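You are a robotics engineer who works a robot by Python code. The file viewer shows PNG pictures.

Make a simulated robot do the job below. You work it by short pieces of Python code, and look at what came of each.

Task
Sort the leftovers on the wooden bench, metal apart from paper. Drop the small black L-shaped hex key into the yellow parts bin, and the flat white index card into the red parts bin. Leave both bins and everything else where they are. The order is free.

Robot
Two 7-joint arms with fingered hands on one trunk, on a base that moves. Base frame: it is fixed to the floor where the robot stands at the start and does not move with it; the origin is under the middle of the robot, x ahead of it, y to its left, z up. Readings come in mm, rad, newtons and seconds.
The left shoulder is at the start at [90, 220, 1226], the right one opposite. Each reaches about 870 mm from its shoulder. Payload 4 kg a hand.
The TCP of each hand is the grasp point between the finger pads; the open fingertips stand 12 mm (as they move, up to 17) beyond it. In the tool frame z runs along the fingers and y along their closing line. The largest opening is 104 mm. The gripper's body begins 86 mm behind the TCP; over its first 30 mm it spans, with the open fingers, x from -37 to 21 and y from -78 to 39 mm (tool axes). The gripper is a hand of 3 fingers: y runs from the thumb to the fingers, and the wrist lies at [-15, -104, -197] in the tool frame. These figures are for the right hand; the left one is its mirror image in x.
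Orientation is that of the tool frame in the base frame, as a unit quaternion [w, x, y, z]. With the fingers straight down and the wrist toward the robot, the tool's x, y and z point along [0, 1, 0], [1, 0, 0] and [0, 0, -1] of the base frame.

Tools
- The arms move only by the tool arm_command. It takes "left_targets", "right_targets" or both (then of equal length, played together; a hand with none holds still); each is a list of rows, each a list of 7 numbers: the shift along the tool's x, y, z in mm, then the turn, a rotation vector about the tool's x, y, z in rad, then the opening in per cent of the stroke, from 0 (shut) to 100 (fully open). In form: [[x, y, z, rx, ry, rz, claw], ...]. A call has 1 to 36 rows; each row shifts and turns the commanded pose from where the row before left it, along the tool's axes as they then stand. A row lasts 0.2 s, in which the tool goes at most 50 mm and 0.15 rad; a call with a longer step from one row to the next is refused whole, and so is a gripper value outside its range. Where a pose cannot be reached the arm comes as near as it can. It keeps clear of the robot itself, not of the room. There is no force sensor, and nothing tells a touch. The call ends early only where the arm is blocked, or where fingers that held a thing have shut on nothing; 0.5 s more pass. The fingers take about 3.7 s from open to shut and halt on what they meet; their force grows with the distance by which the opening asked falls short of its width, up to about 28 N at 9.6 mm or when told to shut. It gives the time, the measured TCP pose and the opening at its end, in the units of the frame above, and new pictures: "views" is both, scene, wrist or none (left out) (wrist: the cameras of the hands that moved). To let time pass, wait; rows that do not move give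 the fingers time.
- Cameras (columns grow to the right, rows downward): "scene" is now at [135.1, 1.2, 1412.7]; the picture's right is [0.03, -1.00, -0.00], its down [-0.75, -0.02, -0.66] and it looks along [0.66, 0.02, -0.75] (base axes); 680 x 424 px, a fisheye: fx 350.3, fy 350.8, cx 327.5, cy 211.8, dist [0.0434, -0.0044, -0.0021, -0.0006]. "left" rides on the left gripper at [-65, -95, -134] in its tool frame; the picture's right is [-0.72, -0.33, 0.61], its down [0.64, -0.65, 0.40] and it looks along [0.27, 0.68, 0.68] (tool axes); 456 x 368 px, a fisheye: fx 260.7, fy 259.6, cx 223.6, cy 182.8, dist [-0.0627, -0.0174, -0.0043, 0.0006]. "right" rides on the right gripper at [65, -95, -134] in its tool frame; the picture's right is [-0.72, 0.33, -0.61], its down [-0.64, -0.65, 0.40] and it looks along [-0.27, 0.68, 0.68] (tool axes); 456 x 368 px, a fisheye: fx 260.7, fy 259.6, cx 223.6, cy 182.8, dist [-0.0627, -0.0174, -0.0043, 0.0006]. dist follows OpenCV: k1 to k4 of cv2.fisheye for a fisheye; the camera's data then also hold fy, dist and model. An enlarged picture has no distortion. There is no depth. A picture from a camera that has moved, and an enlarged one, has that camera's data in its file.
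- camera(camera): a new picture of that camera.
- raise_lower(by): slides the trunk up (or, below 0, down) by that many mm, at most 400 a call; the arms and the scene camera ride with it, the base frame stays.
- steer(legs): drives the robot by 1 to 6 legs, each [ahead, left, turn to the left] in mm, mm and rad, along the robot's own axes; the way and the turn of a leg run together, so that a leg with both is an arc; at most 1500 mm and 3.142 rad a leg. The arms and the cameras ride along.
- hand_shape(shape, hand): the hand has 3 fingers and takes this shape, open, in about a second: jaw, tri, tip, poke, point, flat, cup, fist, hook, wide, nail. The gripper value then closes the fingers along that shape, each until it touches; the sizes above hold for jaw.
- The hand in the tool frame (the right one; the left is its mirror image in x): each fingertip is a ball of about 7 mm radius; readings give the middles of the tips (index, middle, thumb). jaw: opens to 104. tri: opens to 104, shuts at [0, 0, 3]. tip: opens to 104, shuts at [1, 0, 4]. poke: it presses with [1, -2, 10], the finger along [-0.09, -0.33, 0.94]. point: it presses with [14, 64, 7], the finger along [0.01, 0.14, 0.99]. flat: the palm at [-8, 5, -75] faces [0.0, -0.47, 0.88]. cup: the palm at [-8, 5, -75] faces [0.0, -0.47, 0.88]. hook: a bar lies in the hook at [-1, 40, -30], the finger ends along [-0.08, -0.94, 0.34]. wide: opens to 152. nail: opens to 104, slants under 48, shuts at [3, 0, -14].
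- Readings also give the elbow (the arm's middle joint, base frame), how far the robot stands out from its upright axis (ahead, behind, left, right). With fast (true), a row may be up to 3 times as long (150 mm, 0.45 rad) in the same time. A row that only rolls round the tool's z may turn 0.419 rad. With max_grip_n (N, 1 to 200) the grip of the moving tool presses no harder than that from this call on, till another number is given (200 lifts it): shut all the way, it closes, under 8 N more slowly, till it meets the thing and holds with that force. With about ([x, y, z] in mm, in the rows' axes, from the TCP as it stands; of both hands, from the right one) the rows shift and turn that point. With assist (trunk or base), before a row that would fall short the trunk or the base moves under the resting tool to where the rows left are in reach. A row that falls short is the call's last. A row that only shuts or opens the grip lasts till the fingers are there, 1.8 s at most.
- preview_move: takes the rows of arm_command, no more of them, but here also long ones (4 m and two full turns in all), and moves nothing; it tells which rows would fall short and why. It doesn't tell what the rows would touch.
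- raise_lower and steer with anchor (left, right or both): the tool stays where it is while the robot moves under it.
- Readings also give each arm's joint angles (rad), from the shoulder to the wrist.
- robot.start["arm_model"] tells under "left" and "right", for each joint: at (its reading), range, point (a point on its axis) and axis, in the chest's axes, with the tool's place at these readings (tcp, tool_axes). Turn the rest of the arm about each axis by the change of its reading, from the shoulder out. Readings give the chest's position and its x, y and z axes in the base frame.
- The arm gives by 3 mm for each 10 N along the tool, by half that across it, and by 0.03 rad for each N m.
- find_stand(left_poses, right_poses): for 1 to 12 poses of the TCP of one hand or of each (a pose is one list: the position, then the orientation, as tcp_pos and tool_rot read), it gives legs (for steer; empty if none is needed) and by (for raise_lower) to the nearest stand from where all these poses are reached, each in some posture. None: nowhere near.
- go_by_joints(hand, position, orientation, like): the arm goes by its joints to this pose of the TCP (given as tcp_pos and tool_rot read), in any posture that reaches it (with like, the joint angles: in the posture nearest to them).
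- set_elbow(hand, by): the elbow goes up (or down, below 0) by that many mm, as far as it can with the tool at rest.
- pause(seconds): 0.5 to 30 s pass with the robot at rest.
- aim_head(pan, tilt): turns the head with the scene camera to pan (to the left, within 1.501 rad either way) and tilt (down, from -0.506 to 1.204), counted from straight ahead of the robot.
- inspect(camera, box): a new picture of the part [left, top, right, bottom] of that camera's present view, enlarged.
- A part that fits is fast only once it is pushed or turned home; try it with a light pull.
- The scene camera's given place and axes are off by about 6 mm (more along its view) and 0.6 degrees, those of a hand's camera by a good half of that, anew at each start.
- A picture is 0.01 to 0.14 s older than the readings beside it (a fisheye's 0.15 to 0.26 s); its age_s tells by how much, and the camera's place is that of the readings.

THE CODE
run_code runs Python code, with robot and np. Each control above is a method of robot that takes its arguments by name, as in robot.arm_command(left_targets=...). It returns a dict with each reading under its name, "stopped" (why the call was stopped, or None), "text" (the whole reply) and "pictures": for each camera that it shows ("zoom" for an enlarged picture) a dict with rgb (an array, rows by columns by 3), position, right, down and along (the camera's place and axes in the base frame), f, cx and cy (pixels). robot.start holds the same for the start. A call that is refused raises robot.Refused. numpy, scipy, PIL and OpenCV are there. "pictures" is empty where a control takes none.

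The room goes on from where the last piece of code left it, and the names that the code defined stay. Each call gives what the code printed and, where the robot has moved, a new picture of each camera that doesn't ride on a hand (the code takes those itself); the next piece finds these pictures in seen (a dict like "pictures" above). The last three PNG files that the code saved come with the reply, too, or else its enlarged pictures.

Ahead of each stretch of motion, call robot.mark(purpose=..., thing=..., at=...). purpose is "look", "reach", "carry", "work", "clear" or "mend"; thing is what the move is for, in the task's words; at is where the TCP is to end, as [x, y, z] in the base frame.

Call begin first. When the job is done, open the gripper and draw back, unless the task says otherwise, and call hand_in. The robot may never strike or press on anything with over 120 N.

Request:
begin()

```text
The code runs in /workdir/runs/start0.
time: 0.0
left_tcp_pos: [527.8, 135.2, 1237.5]
left_tool_rot: [0.0, 0.707, 0.707, 0.0]
left_width: 103.6
left_shape: jaw
left_fingertips: [[-6.5, 57.3, 2.7], [11.0, 59.0, 4.1], [0.2, -59.1, 2.4]]
left_joint angles: [1.421, 1.037, -0.642, 1.993, 1.278, -1.854, 1.112]
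left_elbow: [339.4, 416.5, 1273.4]
right_tcp_pos: [487.9, -369.2, 1230.4]
right_tool_rot: [-0.001, 0.707, 0.707, 0.001]
right_width: 103.5
right_shape: jaw
right_fingertips: [[5.8, 57.6, 3.7], [-10.3, 59.4, 3.5], [0.1, -59.1, 2.1]]
right_joint angles: [0.641, 1.765, -0.08, 1.979, 1.649, -1.419, 0.576]
right_elbow: [129.3, -530.2, 1297.1]
trunk travel left (down, up): [-624.0, 316.0]
robot x, y, heading: [2.9, -1.0, -0.0]
stands out: [605.0, 347.0, 491.0, 604.0]
chest position: [2.7, -0.9, 1207.7]
chest axes: [[1.0, 0.0, -0.0022], [0.0, 1.0, 0.0009], [0.0022, -0.0009, 1.0]]
head pan, tilt: [0.03, 0.852]
at 0 s; pictures: scene
```

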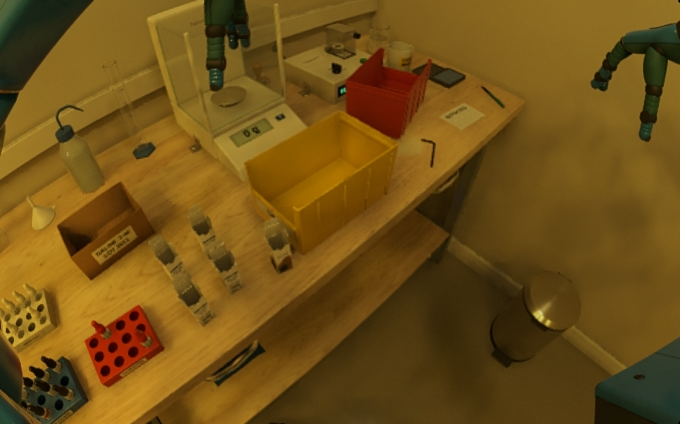

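```python
import json
print({k:v for k,v in robot.start.items() if k not in ('pictures','text')})
p=robot.start['pictures']['scene']
print({k:v for k,v in p.items() if k!='rgb'})
from PIL import Image
Image.fromarray(p['rgb']).resize((1360,848),Image.LANCZOS).save('s0.png')
z1=robot.inspect(camera='scene',box=[390,110,470,190])
z2=robot.inspect(camera='scene',box=[400,55,530,155])
for i,z in enumerate((z1,z2)):
    q=z['pictures']['zoom'];print({k:v for k,v in q.items() if k!='rgb'},q['rgb'].shape)
    Image.fromarray(q['rgb']).save(f'z{i}.png')
```

```text
{'stopped': None, 'time': 0.0, 'left_tcp_pos': [527.8, 135.2, 1237.5], 'left_tool_rot': [0.0, 0.707, 0.707, 0.0], 'left_width': 103.6, 'left_shape': 'jaw', 'left_fingertips': [[-6.5, 57.3, 2.7], [11.0, 59.0, 4.1], [0.2, -59.1, 2.4]], 'left_joint angles': [1.421, 1.037, -0.642, 1.993, 1.278, -1.854, 1.112], 'left_elbow': [339.4, 416.5, 1273.4], 'right_tcp_pos': [487.9, -369.2, 1230.4], 'right_tool_rot': [-0.001, 0.707, 0.707, 0.001], 'right_width': 103.5, 'right_shape': 'jaw', 'right_fingertips': [[5.8, 57.6, 3.7], [-10.3, 59.4, 3.5], [0.1, -59.1, 2.1]], 'right_joint angles': [0.641, 1.765, -0.08, 1.979, 1.649, -1.419, 0.576], 'right_elbow': [129.3, -530.2, 1297.1], 'trunk travel left (down, up)': [-624.0, 316.0], 'robot x, y, heading': [2.9, -1.0, -0.0], 'stands out': [605.0, 347.0, 491.0, 604.0], 'chest position': [2.7, -0.9, 1207.7], 'chest axes': [[1.0, 0.0, -0.0022], [0.0, 1.0, 0.0009], [0.0022, -0.0009, 1.0]], 'head pan, tilt': [0.03, 0.852], 'arm_model': {'left': {'at': [1.42087, 1.03603, -0.6428, 1.99352, 1.27758, -1.85389, 1.11177], 'range': [[-1.15192, 2.96706], [-0.40143, 2.56563], [-2.56563, 2.56563], [0.03491, 2.51327], [-2.86234, 2.86234], [-2.00713, 2.00713], [-3.00197, 3.00197]], 'point': [[67.3, 156.1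, 0.9], [87.7, 220.9, 17.7], [158.0, 285.6, 26.7], [337.6, 417.4, 64.7], [381.5, 339.9, 123.5], [418.5, 152.7, 228.1], [451.7, 152.6, 184.2]], 'axis': [[0.0007, -0.9556, -0.2947], [0.1473, -0.2914, 0.9452], [-0.7326, -0.6742, -0.0937], [0.4436, -0.3685, -0.8169], [-0.1702, 0.8603, -0.4805], [-0.7141, -0.4437, -0.5415], [-0.6045, 0.0006, 0.7966]], 'slides': [False, False, False, False, False, False, False], 'tcp': [523.6, 137.4, 31.2], 'tool_axes': [[-0.0002, 1.0, -0.0009], [1.0, 0.0002, 0.0033], [0.0033, -0.0009, -1.0]]}, 'right': {'at': [0.64036, 1.76366, -0.08081, 1.9792, 1.64969, -1.4193, 0.57596], 'range': [[-1.15192, 2.96706], [-0.40143, 2.56563], [-2.56563, 2.56563], [0.03491, 2.51327], [-2.86234, 2.86234], [-2.00713, 2.00713], [-3.00197, 3.00197]], 'point': [[67.3, -153.9, 1.2], [79.6, -222.7, 5.2], [85.7, -316.3, 25.6], [125.3, -529.8, 88.5], [214.1, -499.4, 139.4], [377.6, -382.1, 222.1], [410.8, -382.1, 178.3]], 'axis': [[-0.0007, -0.9551, 0.2964], [-0.8006, -0.1771, -0.5725], [0.0634, -0.975, 0.213], [-0.5292, 0.1481, 0.8354], [0.7513, 0.5393, 0.3804], [0.4347, -0.8381, 0.3297], [0.6043, 0.0, -0.7968]], 'slides': [False, False, False, False, False, False, False], 'tcp': [482.6, -367.0, 25.2], 'tool_axes': [[-0.0009, 1.0, -0.0007], [1.0, 0.0009, 0.0031], [0.0031, -0.0007, -1.0]]}}}
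{'position': array([1.3510e+02, 1.2000e+00, 1.4127e+03]), 'right': array([ 2.960e-02, -9.996e-01, -9.000e-04]), 'down': array([-0.7536, -0.0217, -0.6569]), 'along': array([ 0.6566,  0.0201, -0.7539]), 'f': 350.3, 'cx': 327.5, 'cy': 211.8, 'fy': 350.8, 'dist': array([ 0.0434, -0.0044, -0.0021, -0.0006]), 'model': 'fisheye', 'age_s': 0.171}
{'position': array([1.3510e+02, 1.2000e+00, 1.4127e+03]), 'right': array([ 2.960e-02, -9.996e-01, -9.000e-04]), 'down': array([-0.7536, -0.0217, -0.6569]), 'along': array([ 0.6566,  0.0201, -0.7539]), 'f': 2536.7, 'cx': -445.5, 'cy': 817.0, 'age_s': 0.171} (680, 680, 3)
{'position': array([1.3510e+02, 1.2000e+00, 1.4127e+03]), 'right': array([ 2.960e-02, -9.996e-01, -9.000e-04]), 'down': array([-0.7536, -0.0217, -0.6569]), 'along': array([ 0.6566,  0.0201, -0.7539]), 'f': 1426.4, 'cx': -301.6, 'cy': 837.2, 'age_s': 0.171} (680, 680, 3)
at 0 s; pictures: s0.png, z0.png, z1.png
```

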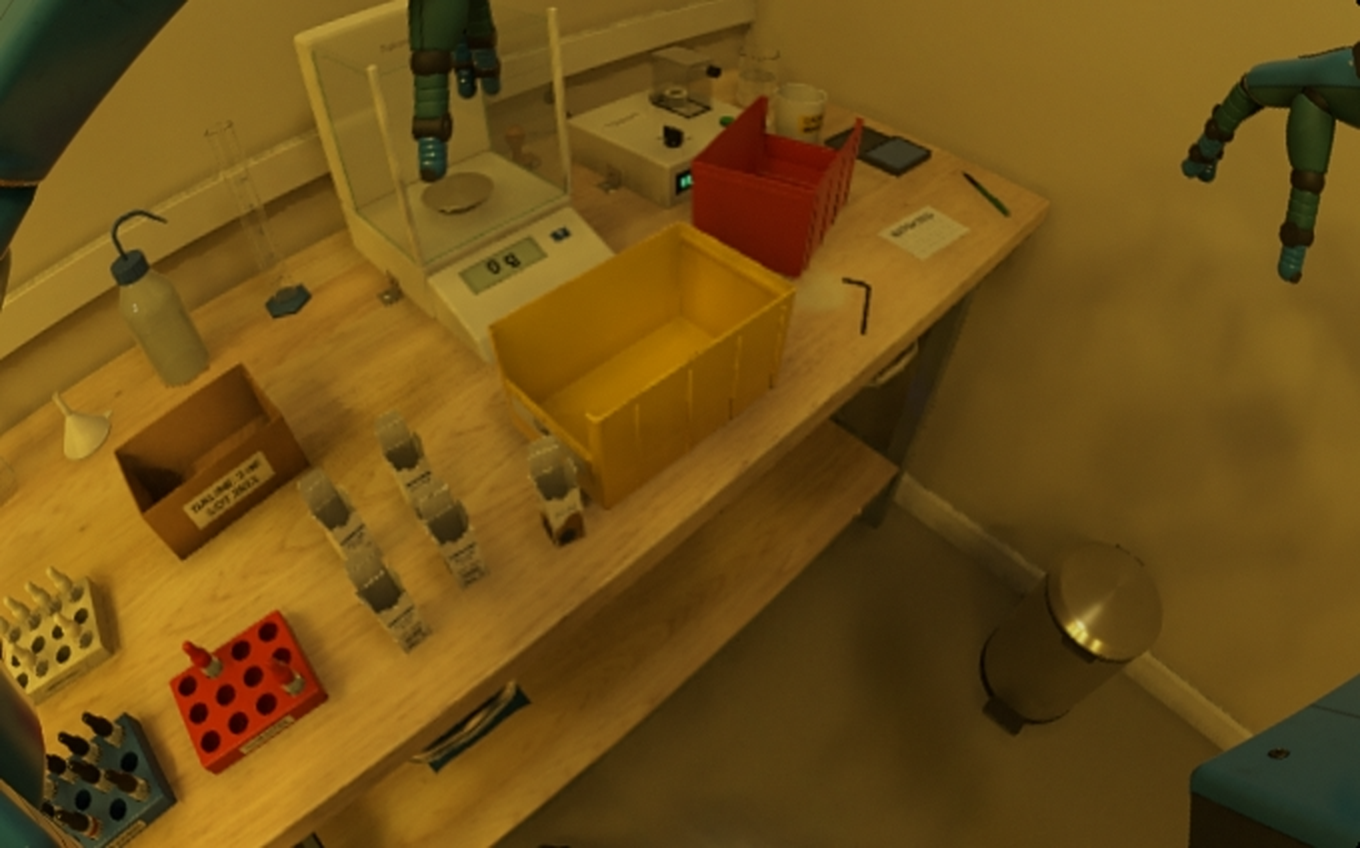

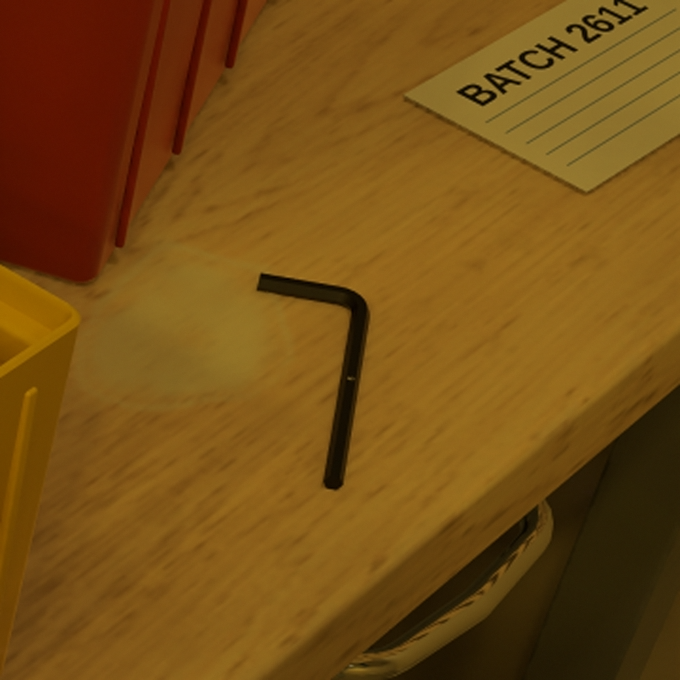

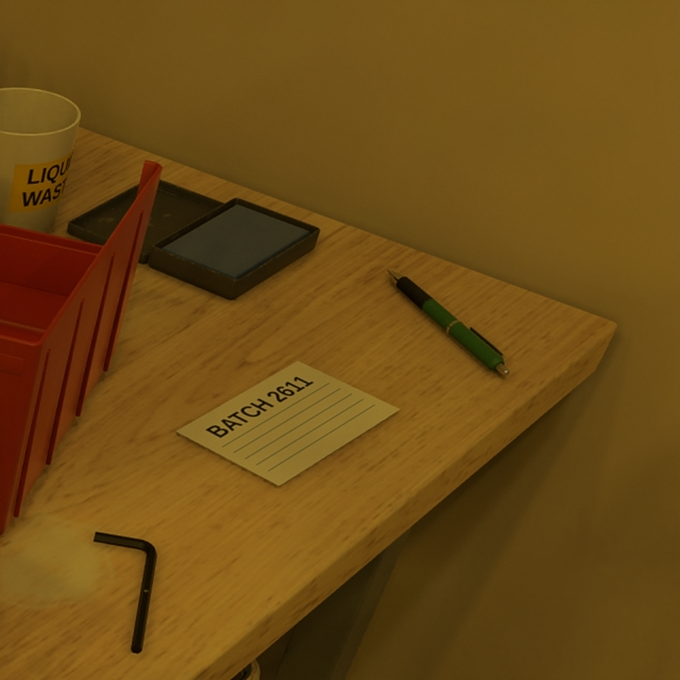

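```python
L0=robot.camera(camera='left')['pictures']['left'];R0=robot.camera(camera='right')['pictures']['right']
S0=robot.start['pictures']['scene']
for n,q in (('l0',L0),('r0',R0)):
    print({k:v for k,v in q.items() if k!='rgb'})
    Image.fromarray(q['rgb']).resize((912,736),Image.LANCZOS).save(n+'.png')
```

```text
{'position': array([ 434.4,   70.6, 1371. ]), 'right': array([-0.3259, -0.7189, -0.614 ]), 'down': array([-0.6527,  0.641 , -0.4039]), 'along': array([ 0.6839,  0.2691, -0.6781]), 'f': 260.7, 'cx': 223.6, 'cy': 182.8, 'fy': 259.6, 'dist': array([-0.0627, -0.0174, -0.0043,  0.0006]), 'model': 'fisheye', 'age_s': 0.162}
{'position': array([ 393. , -303.2, 1365.6]), 'right': array([ 0.3261, -0.7202,  0.6123]), 'down': array([-0.6531, -0.64  , -0.4049]), 'along': array([ 0.6834, -0.2679, -0.679 ]), 'f': 260.7, 'cx': 223.6, 'cy': 182.8, 'fy': 259.6, 'dist': array([-0.0627, -0.0174, -0.0043,  0.0006]), 'model': 'fisheye', 'age_s': 0.201}
at 0 s; pictures: l0.png, r0.png
```

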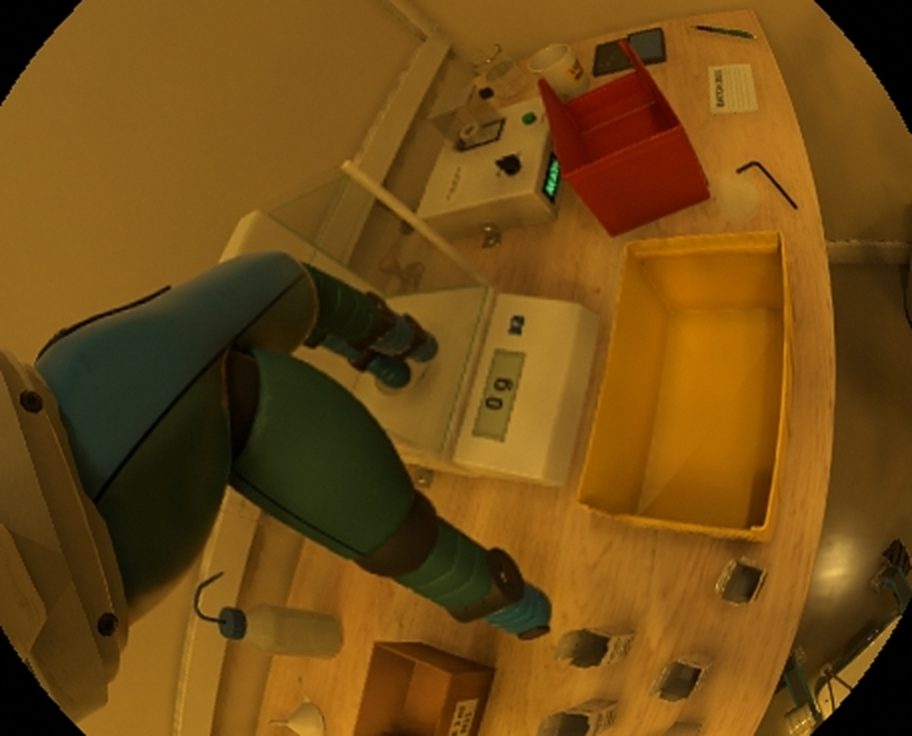

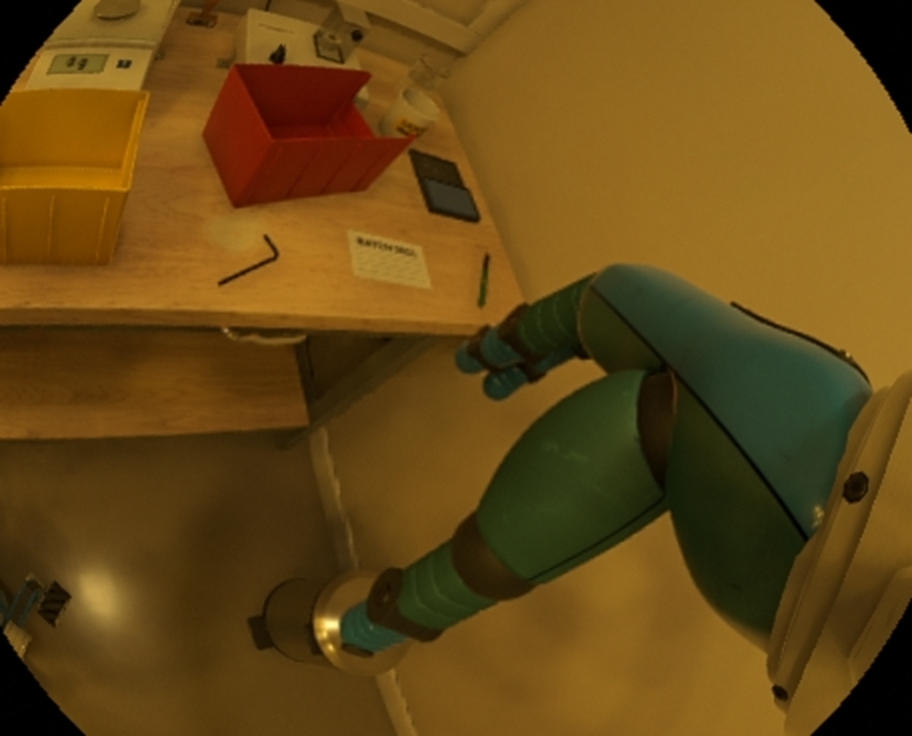

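```python
import cv2
def zoom(cam,box,name=None):
    q=robot.inspect(camera=cam,box=[int(b) for b in box])['pictures']['zoom']
    if name: Image.fromarray(q['rgb']).save(name+'.png')
    return q
def ray(p,u,v):
    fx=p['f'];fy=p.get('fy',fx)
    x=(u-p['cx'])/fx;y=(v-p['cy'])/fy
    if p.get('model')=='fisheye':
        td=np.hypot(x,y);k=p['dist'];t=td
        for _ in range(30):
            t=t-(t*(1+k[0]*t**2+k[1]*t**4+k[2]*t**6+k[3]*t**8)-td)/(1+3*k[0]*t**2+5*k[1]*t**4+7*k[2]*t**6+9*k[3]*t**8)
        s=np.sin(t)/max(td,1e-9);d=np.array([x*s,y*s,np.cos(t)])
    else: d=np.array([x,y,1.])
    w=d[0]*np.array(p['right'])+d[1]*np.array(p['down'])+d[2]*np.array(p['along'])
    return np.array(p['position'],float),w/np.linalg.norm(w)
def proj(p,X):
    d=np.array(X,float)-p['position'];c=np.array([d@p['right'],d@p['down'],d@p['along']])
    fx=p['f'];fy=p.get('fy',fx)
    if p.get('model')=='fisheye':
        r=np.hypot(c[0],c[1]);t=np.arctan2(r,c[2]);k=p['dist'];td=t*(1+k[0]*t**2+k[1]*t**4+k[2]*t**6+k[3]*t**8)
        return np.array([p['cx']+fx*td*c[0]/r,p['cy']+fy*td*c[1]/r])
    return np.array([p['cx']+fx*c[0]/c[2],p['cy']+fy*c[1]/c[2]])
def onz(p,u,v,z):
    o,d=ray(p,u,v);return o+d*(z-o[2])/d[2]
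def tri(obs):
    A=np.zeros((3,3));b=np.zeros(3);rs=[ray(*o) for o in obs]
    for o,d in rs:
        M=np.eye(3)-np.outer(d,d);A+=M;b+=M@o
    X=np.linalg.solve(A,b)
    return X,[round(float(np.linalg.norm(np.cross(X-o,d))),1) for o,d in rs]
np.set_printoptions(precision=3,suppress=True)
ZS=z2['pictures']['zoom']; ZS1=z1['pictures']['zoom']
ZL=zoom('left',[315,0,430,115],'zl')
ZR=zoom('right',[100,70,270,200],'zr')
print(ZL['rgb'].shape,ZR['rgb'].shape)
```

```text
(456, 456, 3) (456, 456, 3)
at 0 s; pictures: zl.png, zr.png
```

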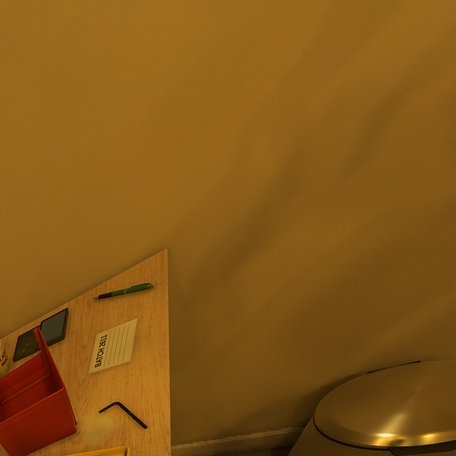

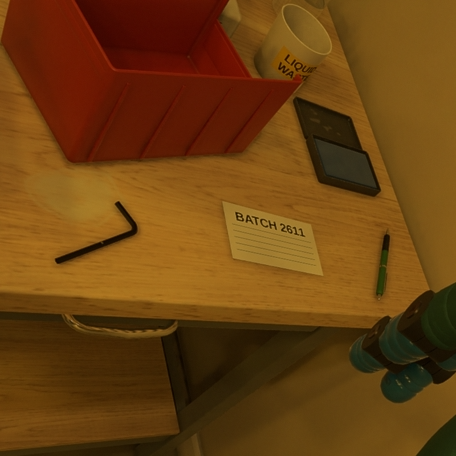

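```python
def save(q,name,s=2):
    im=Image.fromarray(q['rgb']);im.resize((im.width*s,im.height*s),Image.LANCZOS).save(name+'.png')
ZL=zoom('left',[362,72,406,116]);save(ZL,'a')
ZR1=zoom('right',[100,105,150,155]);save(ZR1,'b')
ZR2=zoom('right',[168,103,222,157]);save(ZR2,'c')
```

```text
at 0 s; pictures: a.png, b.png, c.png
```

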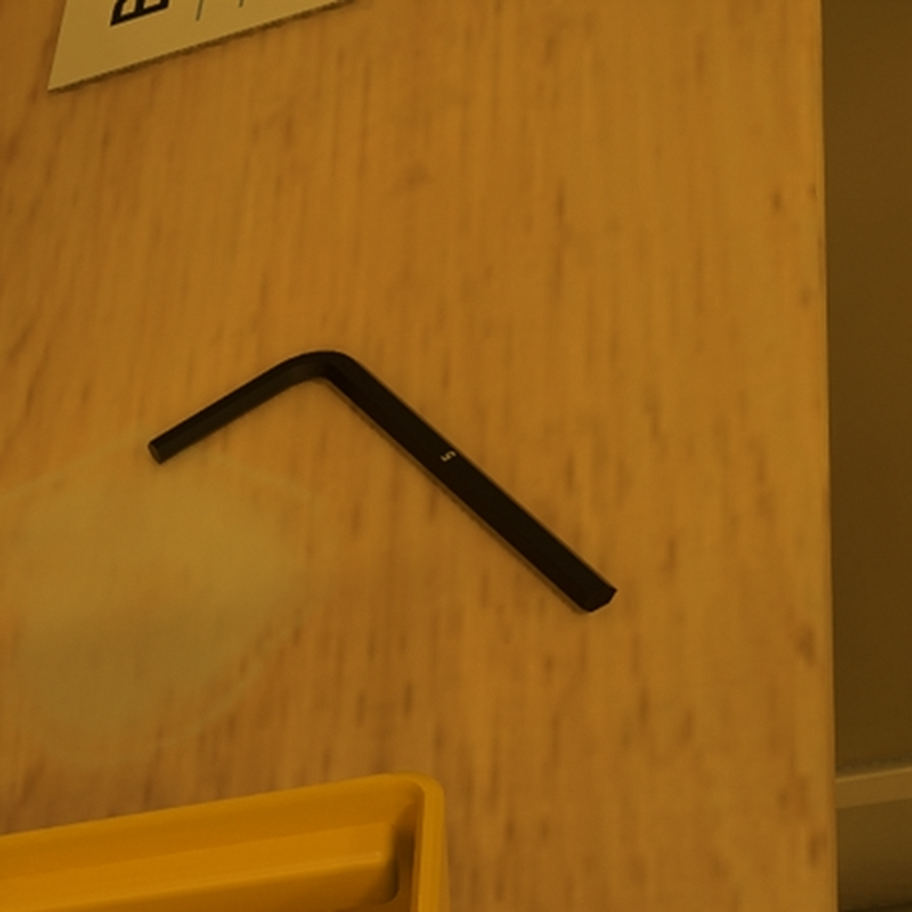

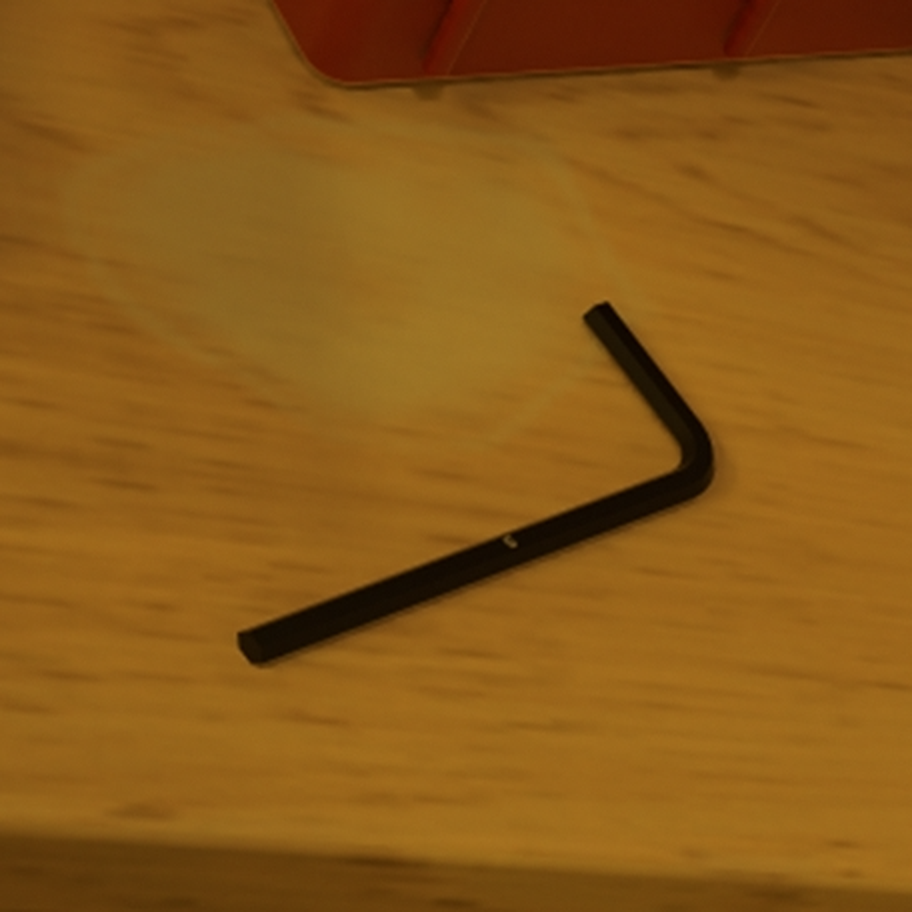

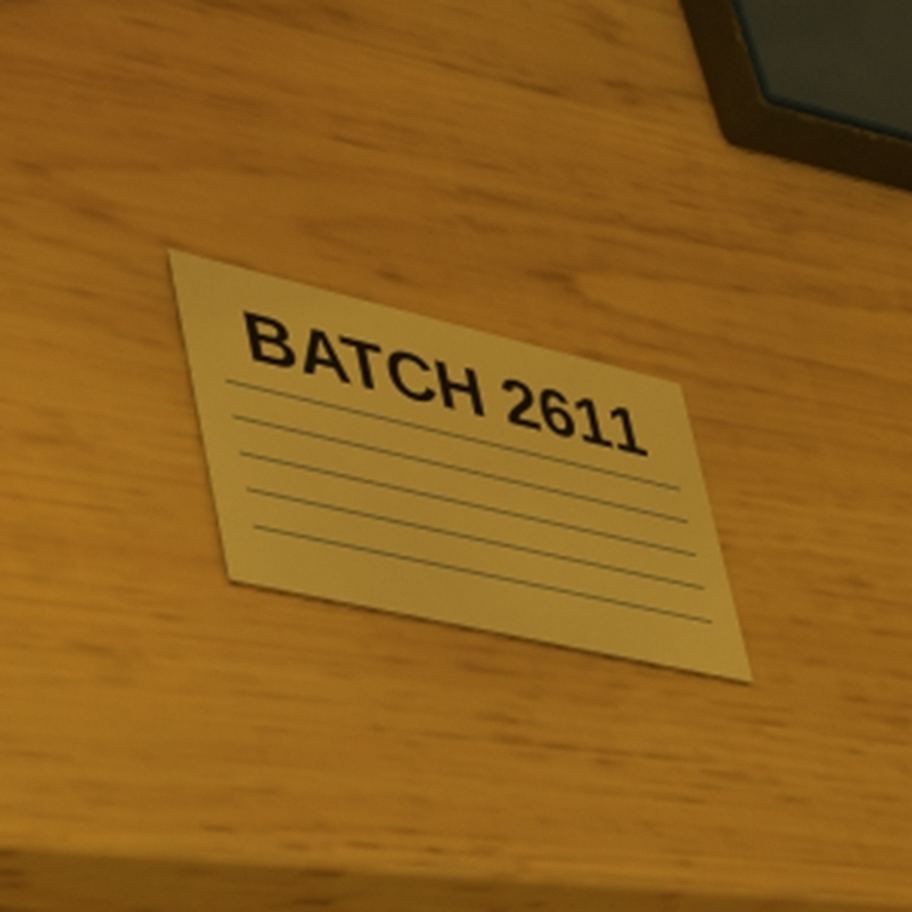

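```python
h=lambda u,v:((u+.5)/2-.5,(v+.5)/2-.5)
print('5',tri([(ZS1,351,379),(ZL,*h(448,456)),(ZR1,*h(511,541))]),tri([(ZL,*h(448,456)),(ZR1,*h(511,541))]))
print('long end',tri([(ZS1,333,483),(ZL,*h(602,599)),(ZR1,*h(250,648))]))
print('short end',tri([(ZS1,259,282),(ZL,*h(155,452)),(ZR1,*h(596,312))]))
print('card TL',tri([(ZS1,404,97),(ZL,*h(49,90)),(ZR2,*h(169,250))]),tri([(ZL,*h(49,90)),(ZR2,*h(169,250))]))
print('card BL',tri([(ZS1,586,191),(ZR2,*h(230,578))]))
print('card TR',tri([(ZS,299,361),(ZR2,*h(681,386)),(L0,*h(709,66))]))
print('card BR',tri([(ZS,399,409),(ZR2,*h(752,682)),(L0,*h(750,64))]))
print('bench corner',tri([(ZS,617,324),(L0,*h(755,10))]))
print('yellow',tri([(S0,*h(795,287)),(L0,*h(781,232)),(R0,*h(130,190))]),tri([(S0,*h(680,222)),(L0,*h(626,243)),(R0,*h(148,92))]),tri([(S0,*h(597,420)),(L0,*h(768,538))]),tri([(S0,*h(490,326)),(L0,*h(579,502))]))
print('red',tri([(S0,*h(812,192)),(R0,*h(272,141)),(L0,*h(680,128))]),tri([(S0,*h(692,160)),(R0,*h(234,65)),(L0,*h(563,176))]),tri([(S0,*h(861,119)),(R0,*h(413,139)),(L0,*h(623,42))]),tri([(S0,*h(764,97)),(R0,*h(371,73)),(L0,*h(540,81))]))
```

```text
5 (array([ 770.064, -222.269,  902.712]), [7.4, 5.3, 3.3]) (array([ 772.988, -218.849,  900.052]), [1.9, 1.9])
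long end (array([ 723.332, -209.336,  900.503]), [7.3, 5.3, 3.2])
short end (array([ 822.652, -202.466,  900.029]), [7.1, 5.2, 3.1])
card TL (array([ 933.838, -271.189,  898.328]), [7.1, 5.0, 3.2]) (array([ 937.429, -268.274,  895.729]), [1.8, 1.8])
card BL (array([ 853.488, -318.203,  916.257]), [1.2, 1.2])
card TR (array([1018.575, -369.077,  899.631]), [6.9, 4.1, 5.2])
card BR (array([ 962.729, -419.392,  897.827]), [7.3, 4.5, 5.2])
bench corner (array([1092.066, -620.678,  887.03 ]), [2.0, 2.0])
yellow (array([ 644.226, -106.348, 1022.822]), [4.6, 3.7, 2.1]) (array([ 748.592,   -1.153, 1023.563]), [4.3, 3.6, 1.7]) (array([ 475.888,   59.894, 1023.282]), [4.9, 4.9]) (array([ 589.516,  162.726, 1016.8  ]), [2.6, 2.6])
red (array([ 821.299, -146.173, 1020.976]), [6.0, 2.4, 4.6]) (array([ 885.036,  -14.688, 1022.705]), [4.4, 1.8, 3.8]) (array([1033.583, -246.641, 1020.434]), [6.4, 4.9, 4.9]) (array([1099.268, -119.12 , 1019.657]), [5.4, 1.6, 4.0])
at 0 s; pictures: none, as the robot has not moved
```

```python
def projN(p,X):
    d=X-p['position'];c=np.stack([d@p['right'],d@p['down'],d@p['along']],-1)
    fx=p['f'];fy=p.get('fy',fx)
    if p.get('model')=='fisheye':
        r=np.hypot(c[...,0],c[...,1])+1e-9;t=np.arctan2(r,c[...,2]);k=p['dist'];td=t*(1+k[0]*t**2+k[1]*t**4+k[2]*t**6+k[3]*t**8)
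        u=p['cx']+fx*td*c[...,0]/r;v=p['cy']+fy*td*c[...,1]/r
        u[t>1.3]=-1
        return u,v
    return p['cx']+fx*c[...,0]/c[...,2],p['cy']+fy*c[...,1]/c[...,2]
def topdown(p,z,x0,x1,y0,y1,s,grid=100):
    xs=np.arange(x1,x0,-s);ys=np.arange(y1,y0,-s)
    X,Y=np.meshgrid(xs,ys,indexing='ij');P=np.stack([X,Y,np.full_like(X,z)],-1).astype(float)
    u,v=projN(p,P)
    im=cv2.remap(p['rgb'],u.astype('f4'),v.astype('f4'),cv2.INTER_CUBIC)
    im=np.clip(im.astype(float)*[1.2,1.4,2.2],0,255).astype('u1').copy()
    if grid:
      for x in range(int(np.ceil(x0/grid)*grid),int(x1),grid):
        r=int(round((x1-x)/s));cv2.line(im,(0,r),(im.shape[1],r),(0,255,255),1);cv2.putText(im,str(x),(2,r-2),0,.4,(255,255,255))
      for y in range(int(np.ceil(y0/grid)*grid),int(y1),grid):
        c=int(round((y1-y)/s));cv2.line(im,(c,0),(c,im.shape[0]),(0,255,255),1);cv2.putText(im,str(y),(c+2,12),0,.4,(255,255,255))
    return im
Image.fromarray(topdown(S0,900,0,1400,-800,700,1.5)).save('a.png')
Image.fromarray(topdown(S0,0,-200,1600,-1400,600,2,200)).save('b.png')
Image.fromarray(topdown(R0,0,-600,1600,-1600,600,2.4,200)).save('c.png')
print('edge',[onz(ZL,*h(*q),900) for q in ((820,0),(834,900))],[onz(ZR1,*h(*q),900) for q in ((0,825),(900,872))],onz(ZS,617,324,900))
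print('wall foot',[onz(S0,*h(*q),0) for q in ((900,503),(1020,590),(1230,735))],[onz(R0,*h(*q),0) for q in ((310,440),(340,570),(392,730))])
print('leg',onz(S0,*h(870,525),0),onz(R0,*h(285,445),0))
print('can',tri([(S0,*h(1103,600)),(R0,*h(365,622))]),onz(S0,*h(1005,720),10),onz(R0,*h(258,632),10))
```

```text
edge [array([ 804.182, -326.134,  900.   ]), array([ 651.627, -174.246,  900.   ])] [array([ 671.945, -203.536,  900.   ]), array([ 769.802, -298.504,  900.   ])] [1071.965 -608.173  900.   ]
wall foot [array([1119.496, -586.146,    0.   ]), array([ 861.652, -854.628,    0.   ]), array([  422.762, -1360.7  ,     0.   ])] [array([1142.528, -551.843,    0.   ]), array([ 849.846, -826.89 ,    0.   ]), array([  454.612, -1205.735,     0.   ])]
leg [1053.531 -495.851    0.   ] [1075.542 -496.775    0.   ]
can (array([ 643.421, -791.336,  376.665]), [8.2, 8.2]) [ 540.175 -733.713   10.   ] [ 549.361 -696.296   10.   ]
at 0 s; pictures: a.png, b.png, c.png
```

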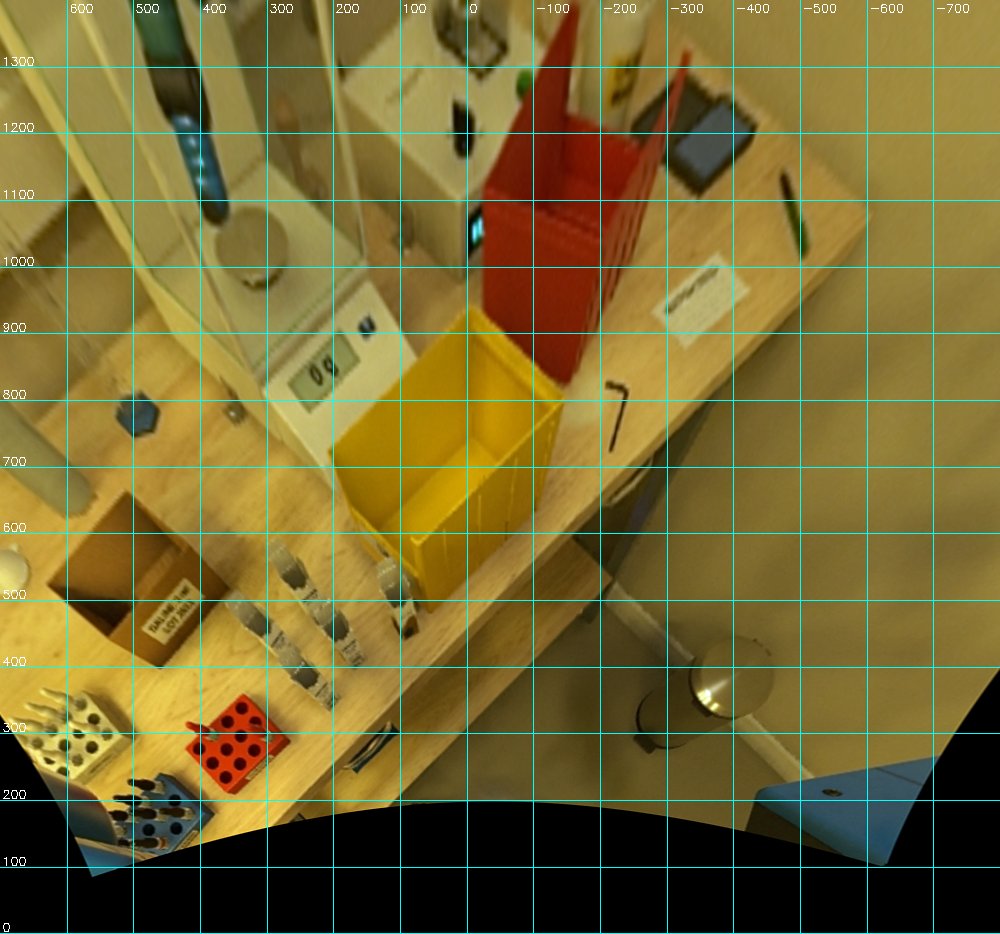

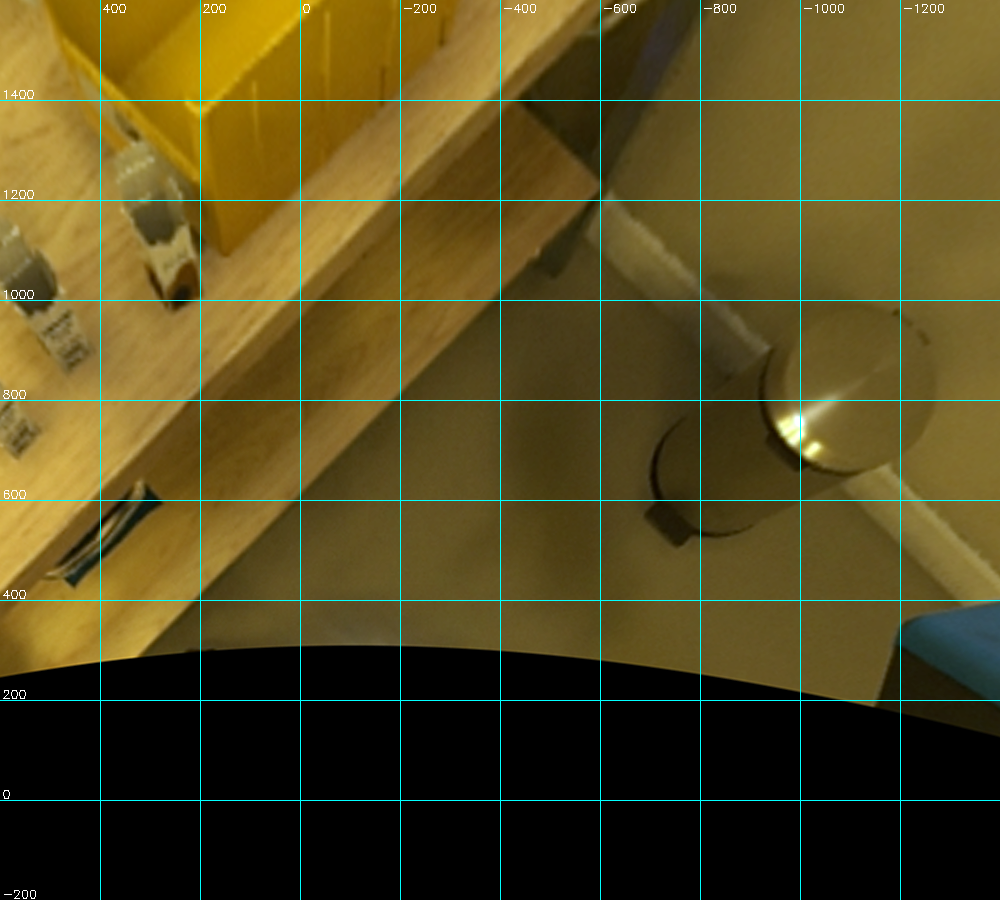

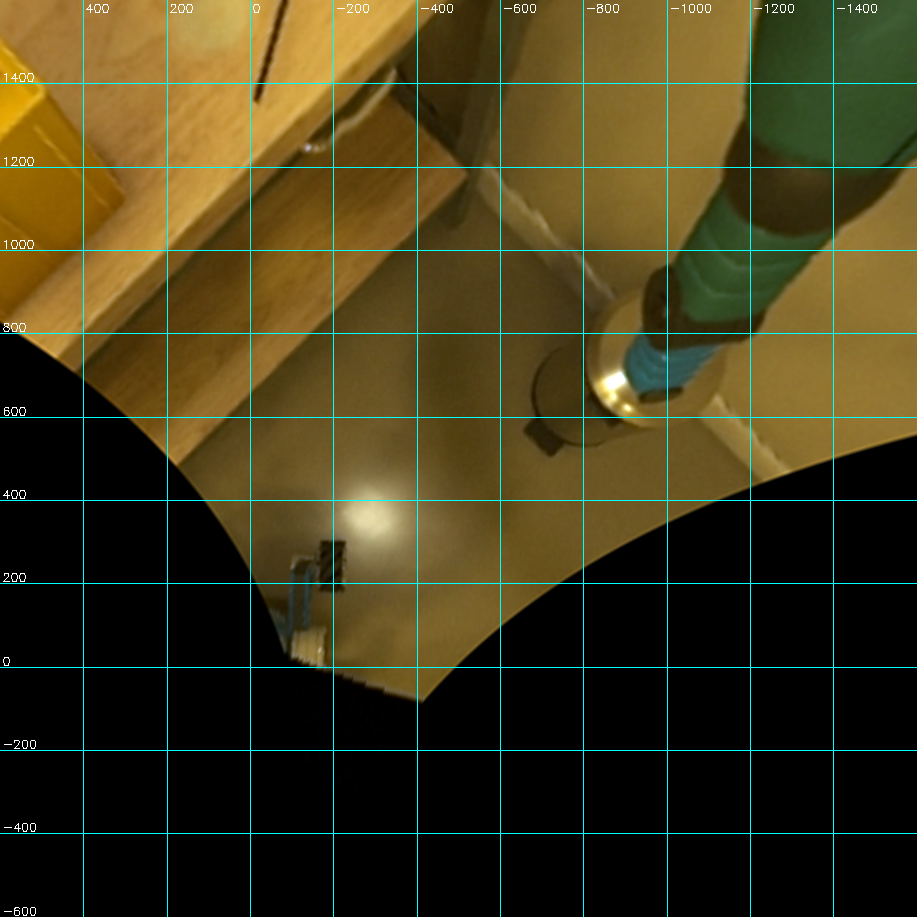

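```python
from scipy.spatial.transform import Rotation as Rot, Slerp
from scipy.optimize import least_squares
AM=robot.start['arm_model']['right']
def fk(q):
    R=np.eye(3);t=np.zeros(3);pts=[]
    for i in range(7):
        p=np.array(AM['point'][i]);a=np.array(AM['axis'][i]);a=a/np.linalg.norm(a)
        pts.append(R@p+t)
        Ri=Rot.from_rotvec(a*(q[i]-AM['at'][i])).as_matrix()
        t=t+R@(p-Ri@p);R=R@Ri
    return R@np.array(AM['tcp'])+t,R@np.array(AM['tool_axes']).T,pts
N=np.array([1,1,0])/2**.5;E=np.array([1,-1,0])/2**.5;Z=np.array([0,0,1.])
def B(e,n,z): return e*E+n*N+z*Z
def en(p): return np.array([np.dot(p,E),np.dot(p,N),p[2]])
def ori(yaw,pitch=90):
    "yaw (deg) of the way the hand faces, pitch of the fingers below the horizontal"
    a=np.radians(yaw);b=np.radians(pitch);f=np.array([np.cos(a),np.sin(a),0])
    z=f*np.cos(b)-Z*np.sin(b);y=f*np.sin(b)+Z*np.cos(b)
    return np.stack([np.cross(y,z),y,z],1)
def quat(R): x,y,z,w=Rot.from_matrix(R).as_quat();return [w,x,y,z]
def qR(q): return Rot.from_quat([q[1],q[2],q[3],q[0]]).as_matrix()
def ik(p,R,chest,hd,q0):
    Rc=Rot.from_euler('z',hd).as_matrix();pc=Rc.T@(p-chest);RR=Rc.T@R
    lo,hi=np.array(AM['range']).T
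    def f(q):
        t,Rq,_=fk(q);return np.r_[t-pc,300*Rot.from_matrix(RR.T@Rq).as_rotvec(),2*(q-q0)]
    s=least_squares(f,np.clip(q0,lo+.06,hi-.06),bounds=(lo+.05,hi-.05))
    return s.x,np.linalg.norm(s.fun[:6]),Rc@fk(s.x)[2][3]+chest
poses=[(np.array([775,-222,895.]),ori(75)),(B(430,460,935),ori(85)),(B(916,442,910),ori(45)),(B(916,358,910),ori(45)),(B(916,300,910),ori(45,50)),(B(916,318,900),ori(45,12)),(B(900,340,1080),ori(45,30)),(B(760,580,980),ori(65,70))]
print(robot.find_stand(right_poses=[list(map(float,np.r_[p,quat(R)])) for p,R in poses])['text'])
for e,n,dz in ((490,-110,0),(490,-110,-80),(490,-60,0),(490,-160,-50)):
    q=np.array(AM['at']);print(e,n,dz)
    for p,R in poses:
        q,err,el=ik(p,R,B(e,n,1207.7+dz),np.pi/4,q);print('  ',q.round(2),round(err,1),en(el).round())
```

```text
legs: [[300.0, -300.0, 0.0], [0.0, 0.0, 0.262]]
by: 0.0
490 -110 0
   [ 0.4   1.15 -0.59  2.11  0.94 -1.    0.38] 0.0 [ 991.   75. 1092.]
   [ 0.95  0.45 -0.87  1.69  0.76 -1.26  0.48] 0.0 [ 787.  245. 1062.]
   [ 0.16  1.14 -0.13  1.79  0.96 -1.08  0.34] 0.0 [1000.   25. 1079.]
   [-0.2   1.17  0.12  2.05  0.96 -1.07  0.38] 0.0 [1010.  -57. 1085.]
   [-0.73  0.73  0.29  2.2   0.7  -0.18  0.11] 0.0 [ 915. -226. 1031.]
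   [-0.54  0.58  0.05  1.74  0.46  0.79  0.15] 0.0 [ 881. -185.  972.]
   [-0.59  0.68  0.48  2.38  0.54 -0.21  0.35] 0.0 [ 915. -193. 1005.]
   [ 0.51  0.7  -0.13  1.62  0.84 -1.01 -0.05] 0.0 [ 900.  138. 1014.]
490 -110 -80
   [ 0.51  1.25 -0.51  2.19  1.12 -1.11  0.42] 0.0 [1001.   88. 1053.]
   [ 1.1   0.51 -0.85  1.73  0.91 -1.36  0.54] 0.0 [ 790.  269. 1034.]
   [ 0.23  1.13  0.03  1.84  1.02 -1.31  0.31] 0.0 [1000.   41. 1006.]
   [-0.1   1.1   0.31  2.1   1.04 -1.36  0.32] 0.0 [1004.  -37.  991.]
   [-0.64  0.59  0.54  2.36  0.98 -0.53 -0.12] 0.0 [ 889. -216.  918.]
   [-0.18 -0.22  0.9   2.02  1.98 -0.95 -1.67] 0.1 [667. -78. 813.]
   [-0.45  0.71  0.68  2.46  0.8  -0.49  0.25] 2.6 [ 932. -155.  919.]
   [ 0.62  0.7  -0.04  1.67  0.85 -1.21 -0.02] 0.0 [897. 166. 957.]
490 -60 0
   [ 0.26  1.23 -0.54  2.28  0.88 -0.99  0.47] 0.0 [1006.   90. 1101.]
   [ 0.87  0.47 -0.88  1.87  0.69 -1.35  0.57] 0.0 [ 798.  280. 1044.]
   [-0.03  0.97  0.13  1.95  0.88 -1.23  0.24] 0.0 [ 980.   29. 1030.]
   [-0.33  0.92  0.34  2.18  0.9  -1.23  0.22] 0.0 [ 974.  -55. 1030.]
   [-0.75  0.33  0.49  2.26  1.39 -0.48 -0.78] 0.1 [ 809. -204.  979.]
   [-0.3  -0.22  0.88  1.81  2.22 -1.1  -1.93] 0.1 [665. -67. 899.]
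   [-0.65  0.43  0.62  2.46  1.32 -0.34 -0.48] 1.7 [ 847. -176.  976.]
   [ 0.37  0.57  0.05  1.83  0.76 -1.17 -0.1 ] 0.0 [879. 154. 972.]
490 -160 -50
   [ 0.59  1.13 -0.59  1.99  1.08 -1.08  0.31] 0.0 [ 979.   66. 1060.]
   [ 1.11  0.45 -0.85  1.51  0.91 -1.24  0.4 ] 0.0 [ 772.  221. 1058.]
   [ 0.45  1.26 -0.37  1.66  1.1  -1.06  0.37] 0.0 [1005.   26. 1083.]
   [ 0.07  1.43 -0.13  1.94  1.13 -0.98  0.49] 0.0 [1030.  -52. 1114.]
   [-0.56  0.78  0.34  2.22  0.65 -0.38  0.25] 0.0 [ 937. -227.  967.]
   [-0.44  0.56  0.13  1.82  0.44  0.59  0.18] 0.0 [ 883. -207.  909.]
   [-0.36  0.78  0.49  2.34  0.52 -0.41  0.45] 0.0 [ 947. -172.  951.]
   [ 0.71  0.65 -0.1   1.43  0.85 -1.08 -0.12] 0.1 [876. 141. 996.]
at 0 s; pictures: scene
```

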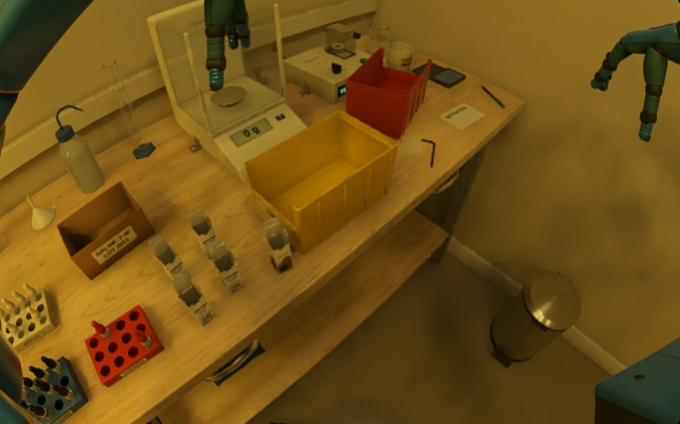

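```python
robot.mark(purpose='look',thing='floor beside the bench',at=robot.start['right_tcp_pos'])
r=robot.aim_head(pan=-1.1,tilt=1.05)
S1=r['pictures']['scene']
im=topdown(S1,0,-700,1200,-1500,400,2,200)
c=B(490,-170,0);cv2.circle(im,(int((400-c[1])/2),int((1200-c[0])/2)),190,(255,0,0),1)
Image.fromarray(im).save('a.png');print(c)
```

```text
[ 226.274 -466.69     0.   ]
at 2 s; pictures: scene, a.png
```

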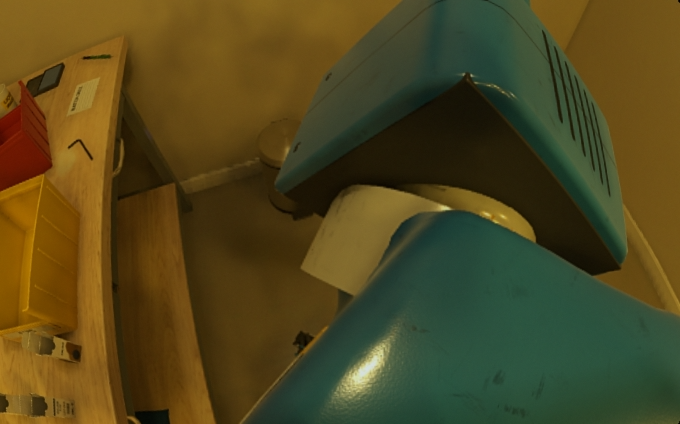

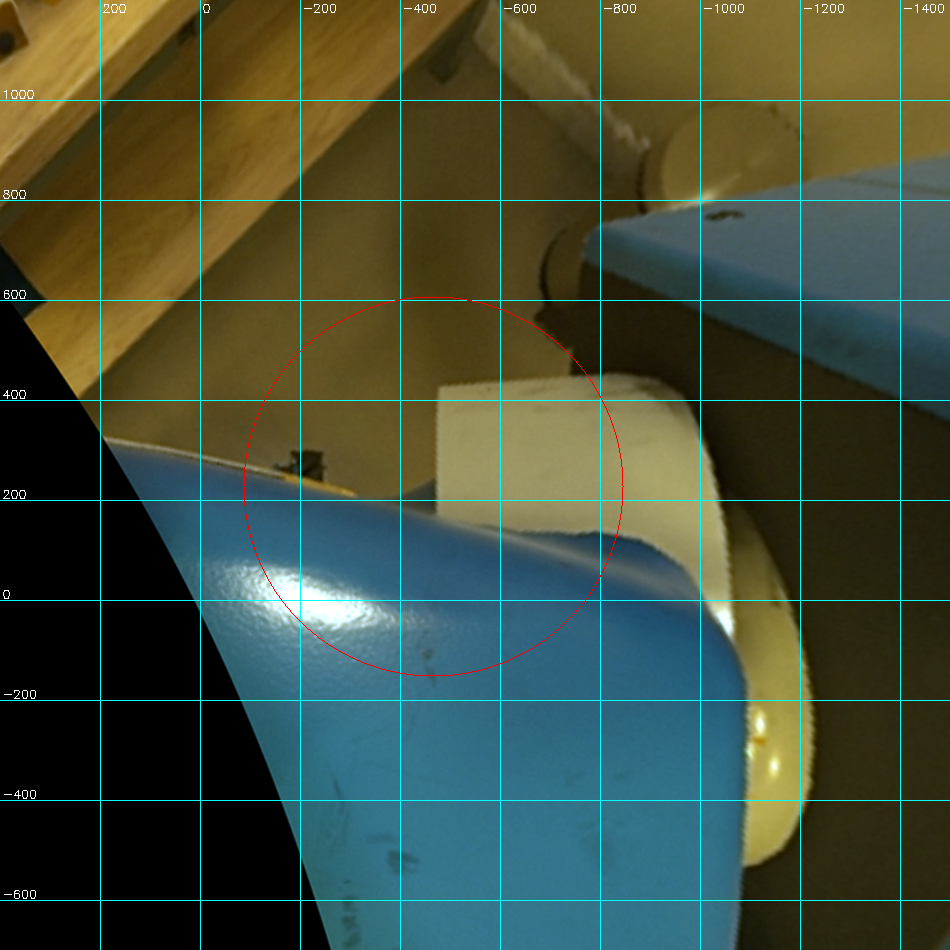

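```python
print('rear wall',en(onz(S1,640,255,0)),en(onz(S1,668,308,0)))
tgt=B(485,-160,0)[:2]-np.array([2.9,-1.0]);th=np.pi/4
V=np.array([[np.sin(th),-(1-np.cos(th))],[1-np.cos(th),np.sin(th)]])/th
a,l=np.linalg.solve(V,tgt);print(a,l)
robot.mark(purpose='reach',thing='hex key',at=B(485+369,-160+486,1230).tolist())
r=robot.steer(legs=[[float(a),float(l),float(th)]])
print(r['text'])
if not r['stopped']:
    r=robot.aim_head(pan=-0.5,tilt=0.8)
    S2=r['pictures']['scene']
print(en(np.r_[r['robot x, y, heading'][:2],0]))
```

```text
rear wall [   64.953 -1811.524     0.   ] [ -283.458 -1822.605     0.   ]
36.41286946860809 -520.5537990356331
time: 5.0
left_tcp_pos: [506.9, 9.8, 1236.7]
left_tool_rot: [0.0, 0.384, 0.923, -0.002]
left_width: 103.6
left_shape: jaw
left_fingertips: [[-6.5, 57.3, 2.7], [11.0, 59.0, 4.1], [0.2, -59.1, 2.4]]
left_joint angles: [1.417, 1.04, -0.641, 1.993, 1.279, -1.852, 1.108]
left_elbow: [176.4, 74.0, 1270.9]
right_tcp_pos: [832.0, -378.3, 1230.9]
right_tool_rot: [0.0, 0.383, 0.924, -0.001]
right_width: 103.6
right_shape: jaw
right_fingertips: [[5.8, 57.6, 3.7], [-10.3, 59.4, 3.5], [0.1, -59.1, 2.1]]
right_joint angles: [0.653, 1.759, -0.089, 1.983, 1.648, -1.428, 0.581]
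right_elbow: [697.6, -747.6, 1296.3]
trunk travel left (down, up): [-624.0, 316.0]
robot x, y, heading: [232.5, -461.1, 0.785]
stands out: [605.0, 347.0, 493.0, 603.0]
chest position: [229.8, -458.9, 1208.7]
chest axes: [[0.7095, 0.7047, -0.0019], [-0.7047, 0.7095, -0.0004], [0.0011, 0.0016, 1.0]]
head pan, tilt: [-1.098, 1.051]
[ 490.52  -161.715    0.   ]
at 6 s; pictures: scene
```

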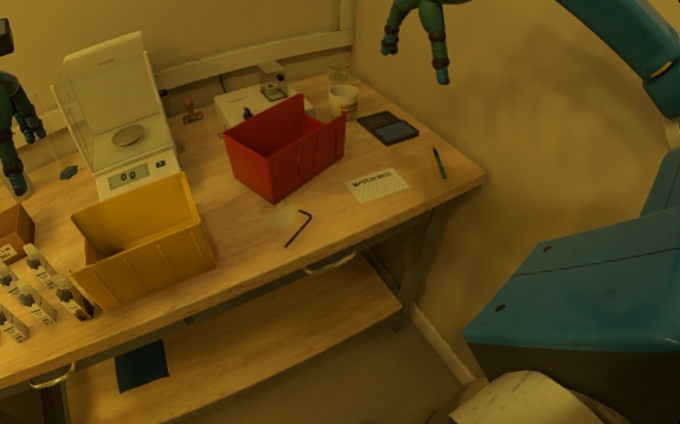

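```python
ST=r
def zoomat(cam,X,half,name=None,s=None):
    p=robot.camera(camera=cam)['pictures'][cam];u,v=proj(p,X);H,W=p['rgb'].shape[:2]
    u=np.clip(u,half,W-half);v=np.clip(v,half,H-half)
    q=zoom(cam,[u-half,v-half,u+half,v+half])
    if name: save(q,name,s or (1 if cam=='scene' else 2))
    return q
KEY=np.array([772,-220,902.]);CARD=np.array([950,-345,899.])
S2k=zoomat('scene',KEY,30,'a');S2c=zoomat('scene',CARD,42,'b')
R2=robot.camera(camera='right')['pictures']['right'];save(R2,'c')
R2k=zoomat('right',KEY,32);R2c=zoomat('right',CARD,45)
L2=robot.camera(camera='left')['pictures']['left'];print(proj(L2,KEY),proj(L2,CARD))
L2k=zoomat('left',KEY,28);L2c=zoomat('left',CARD,22)
```

```text
[450.391 146.152] [466.849  87.001]
at 6 s; pictures: a.png, b.png, c.png
```

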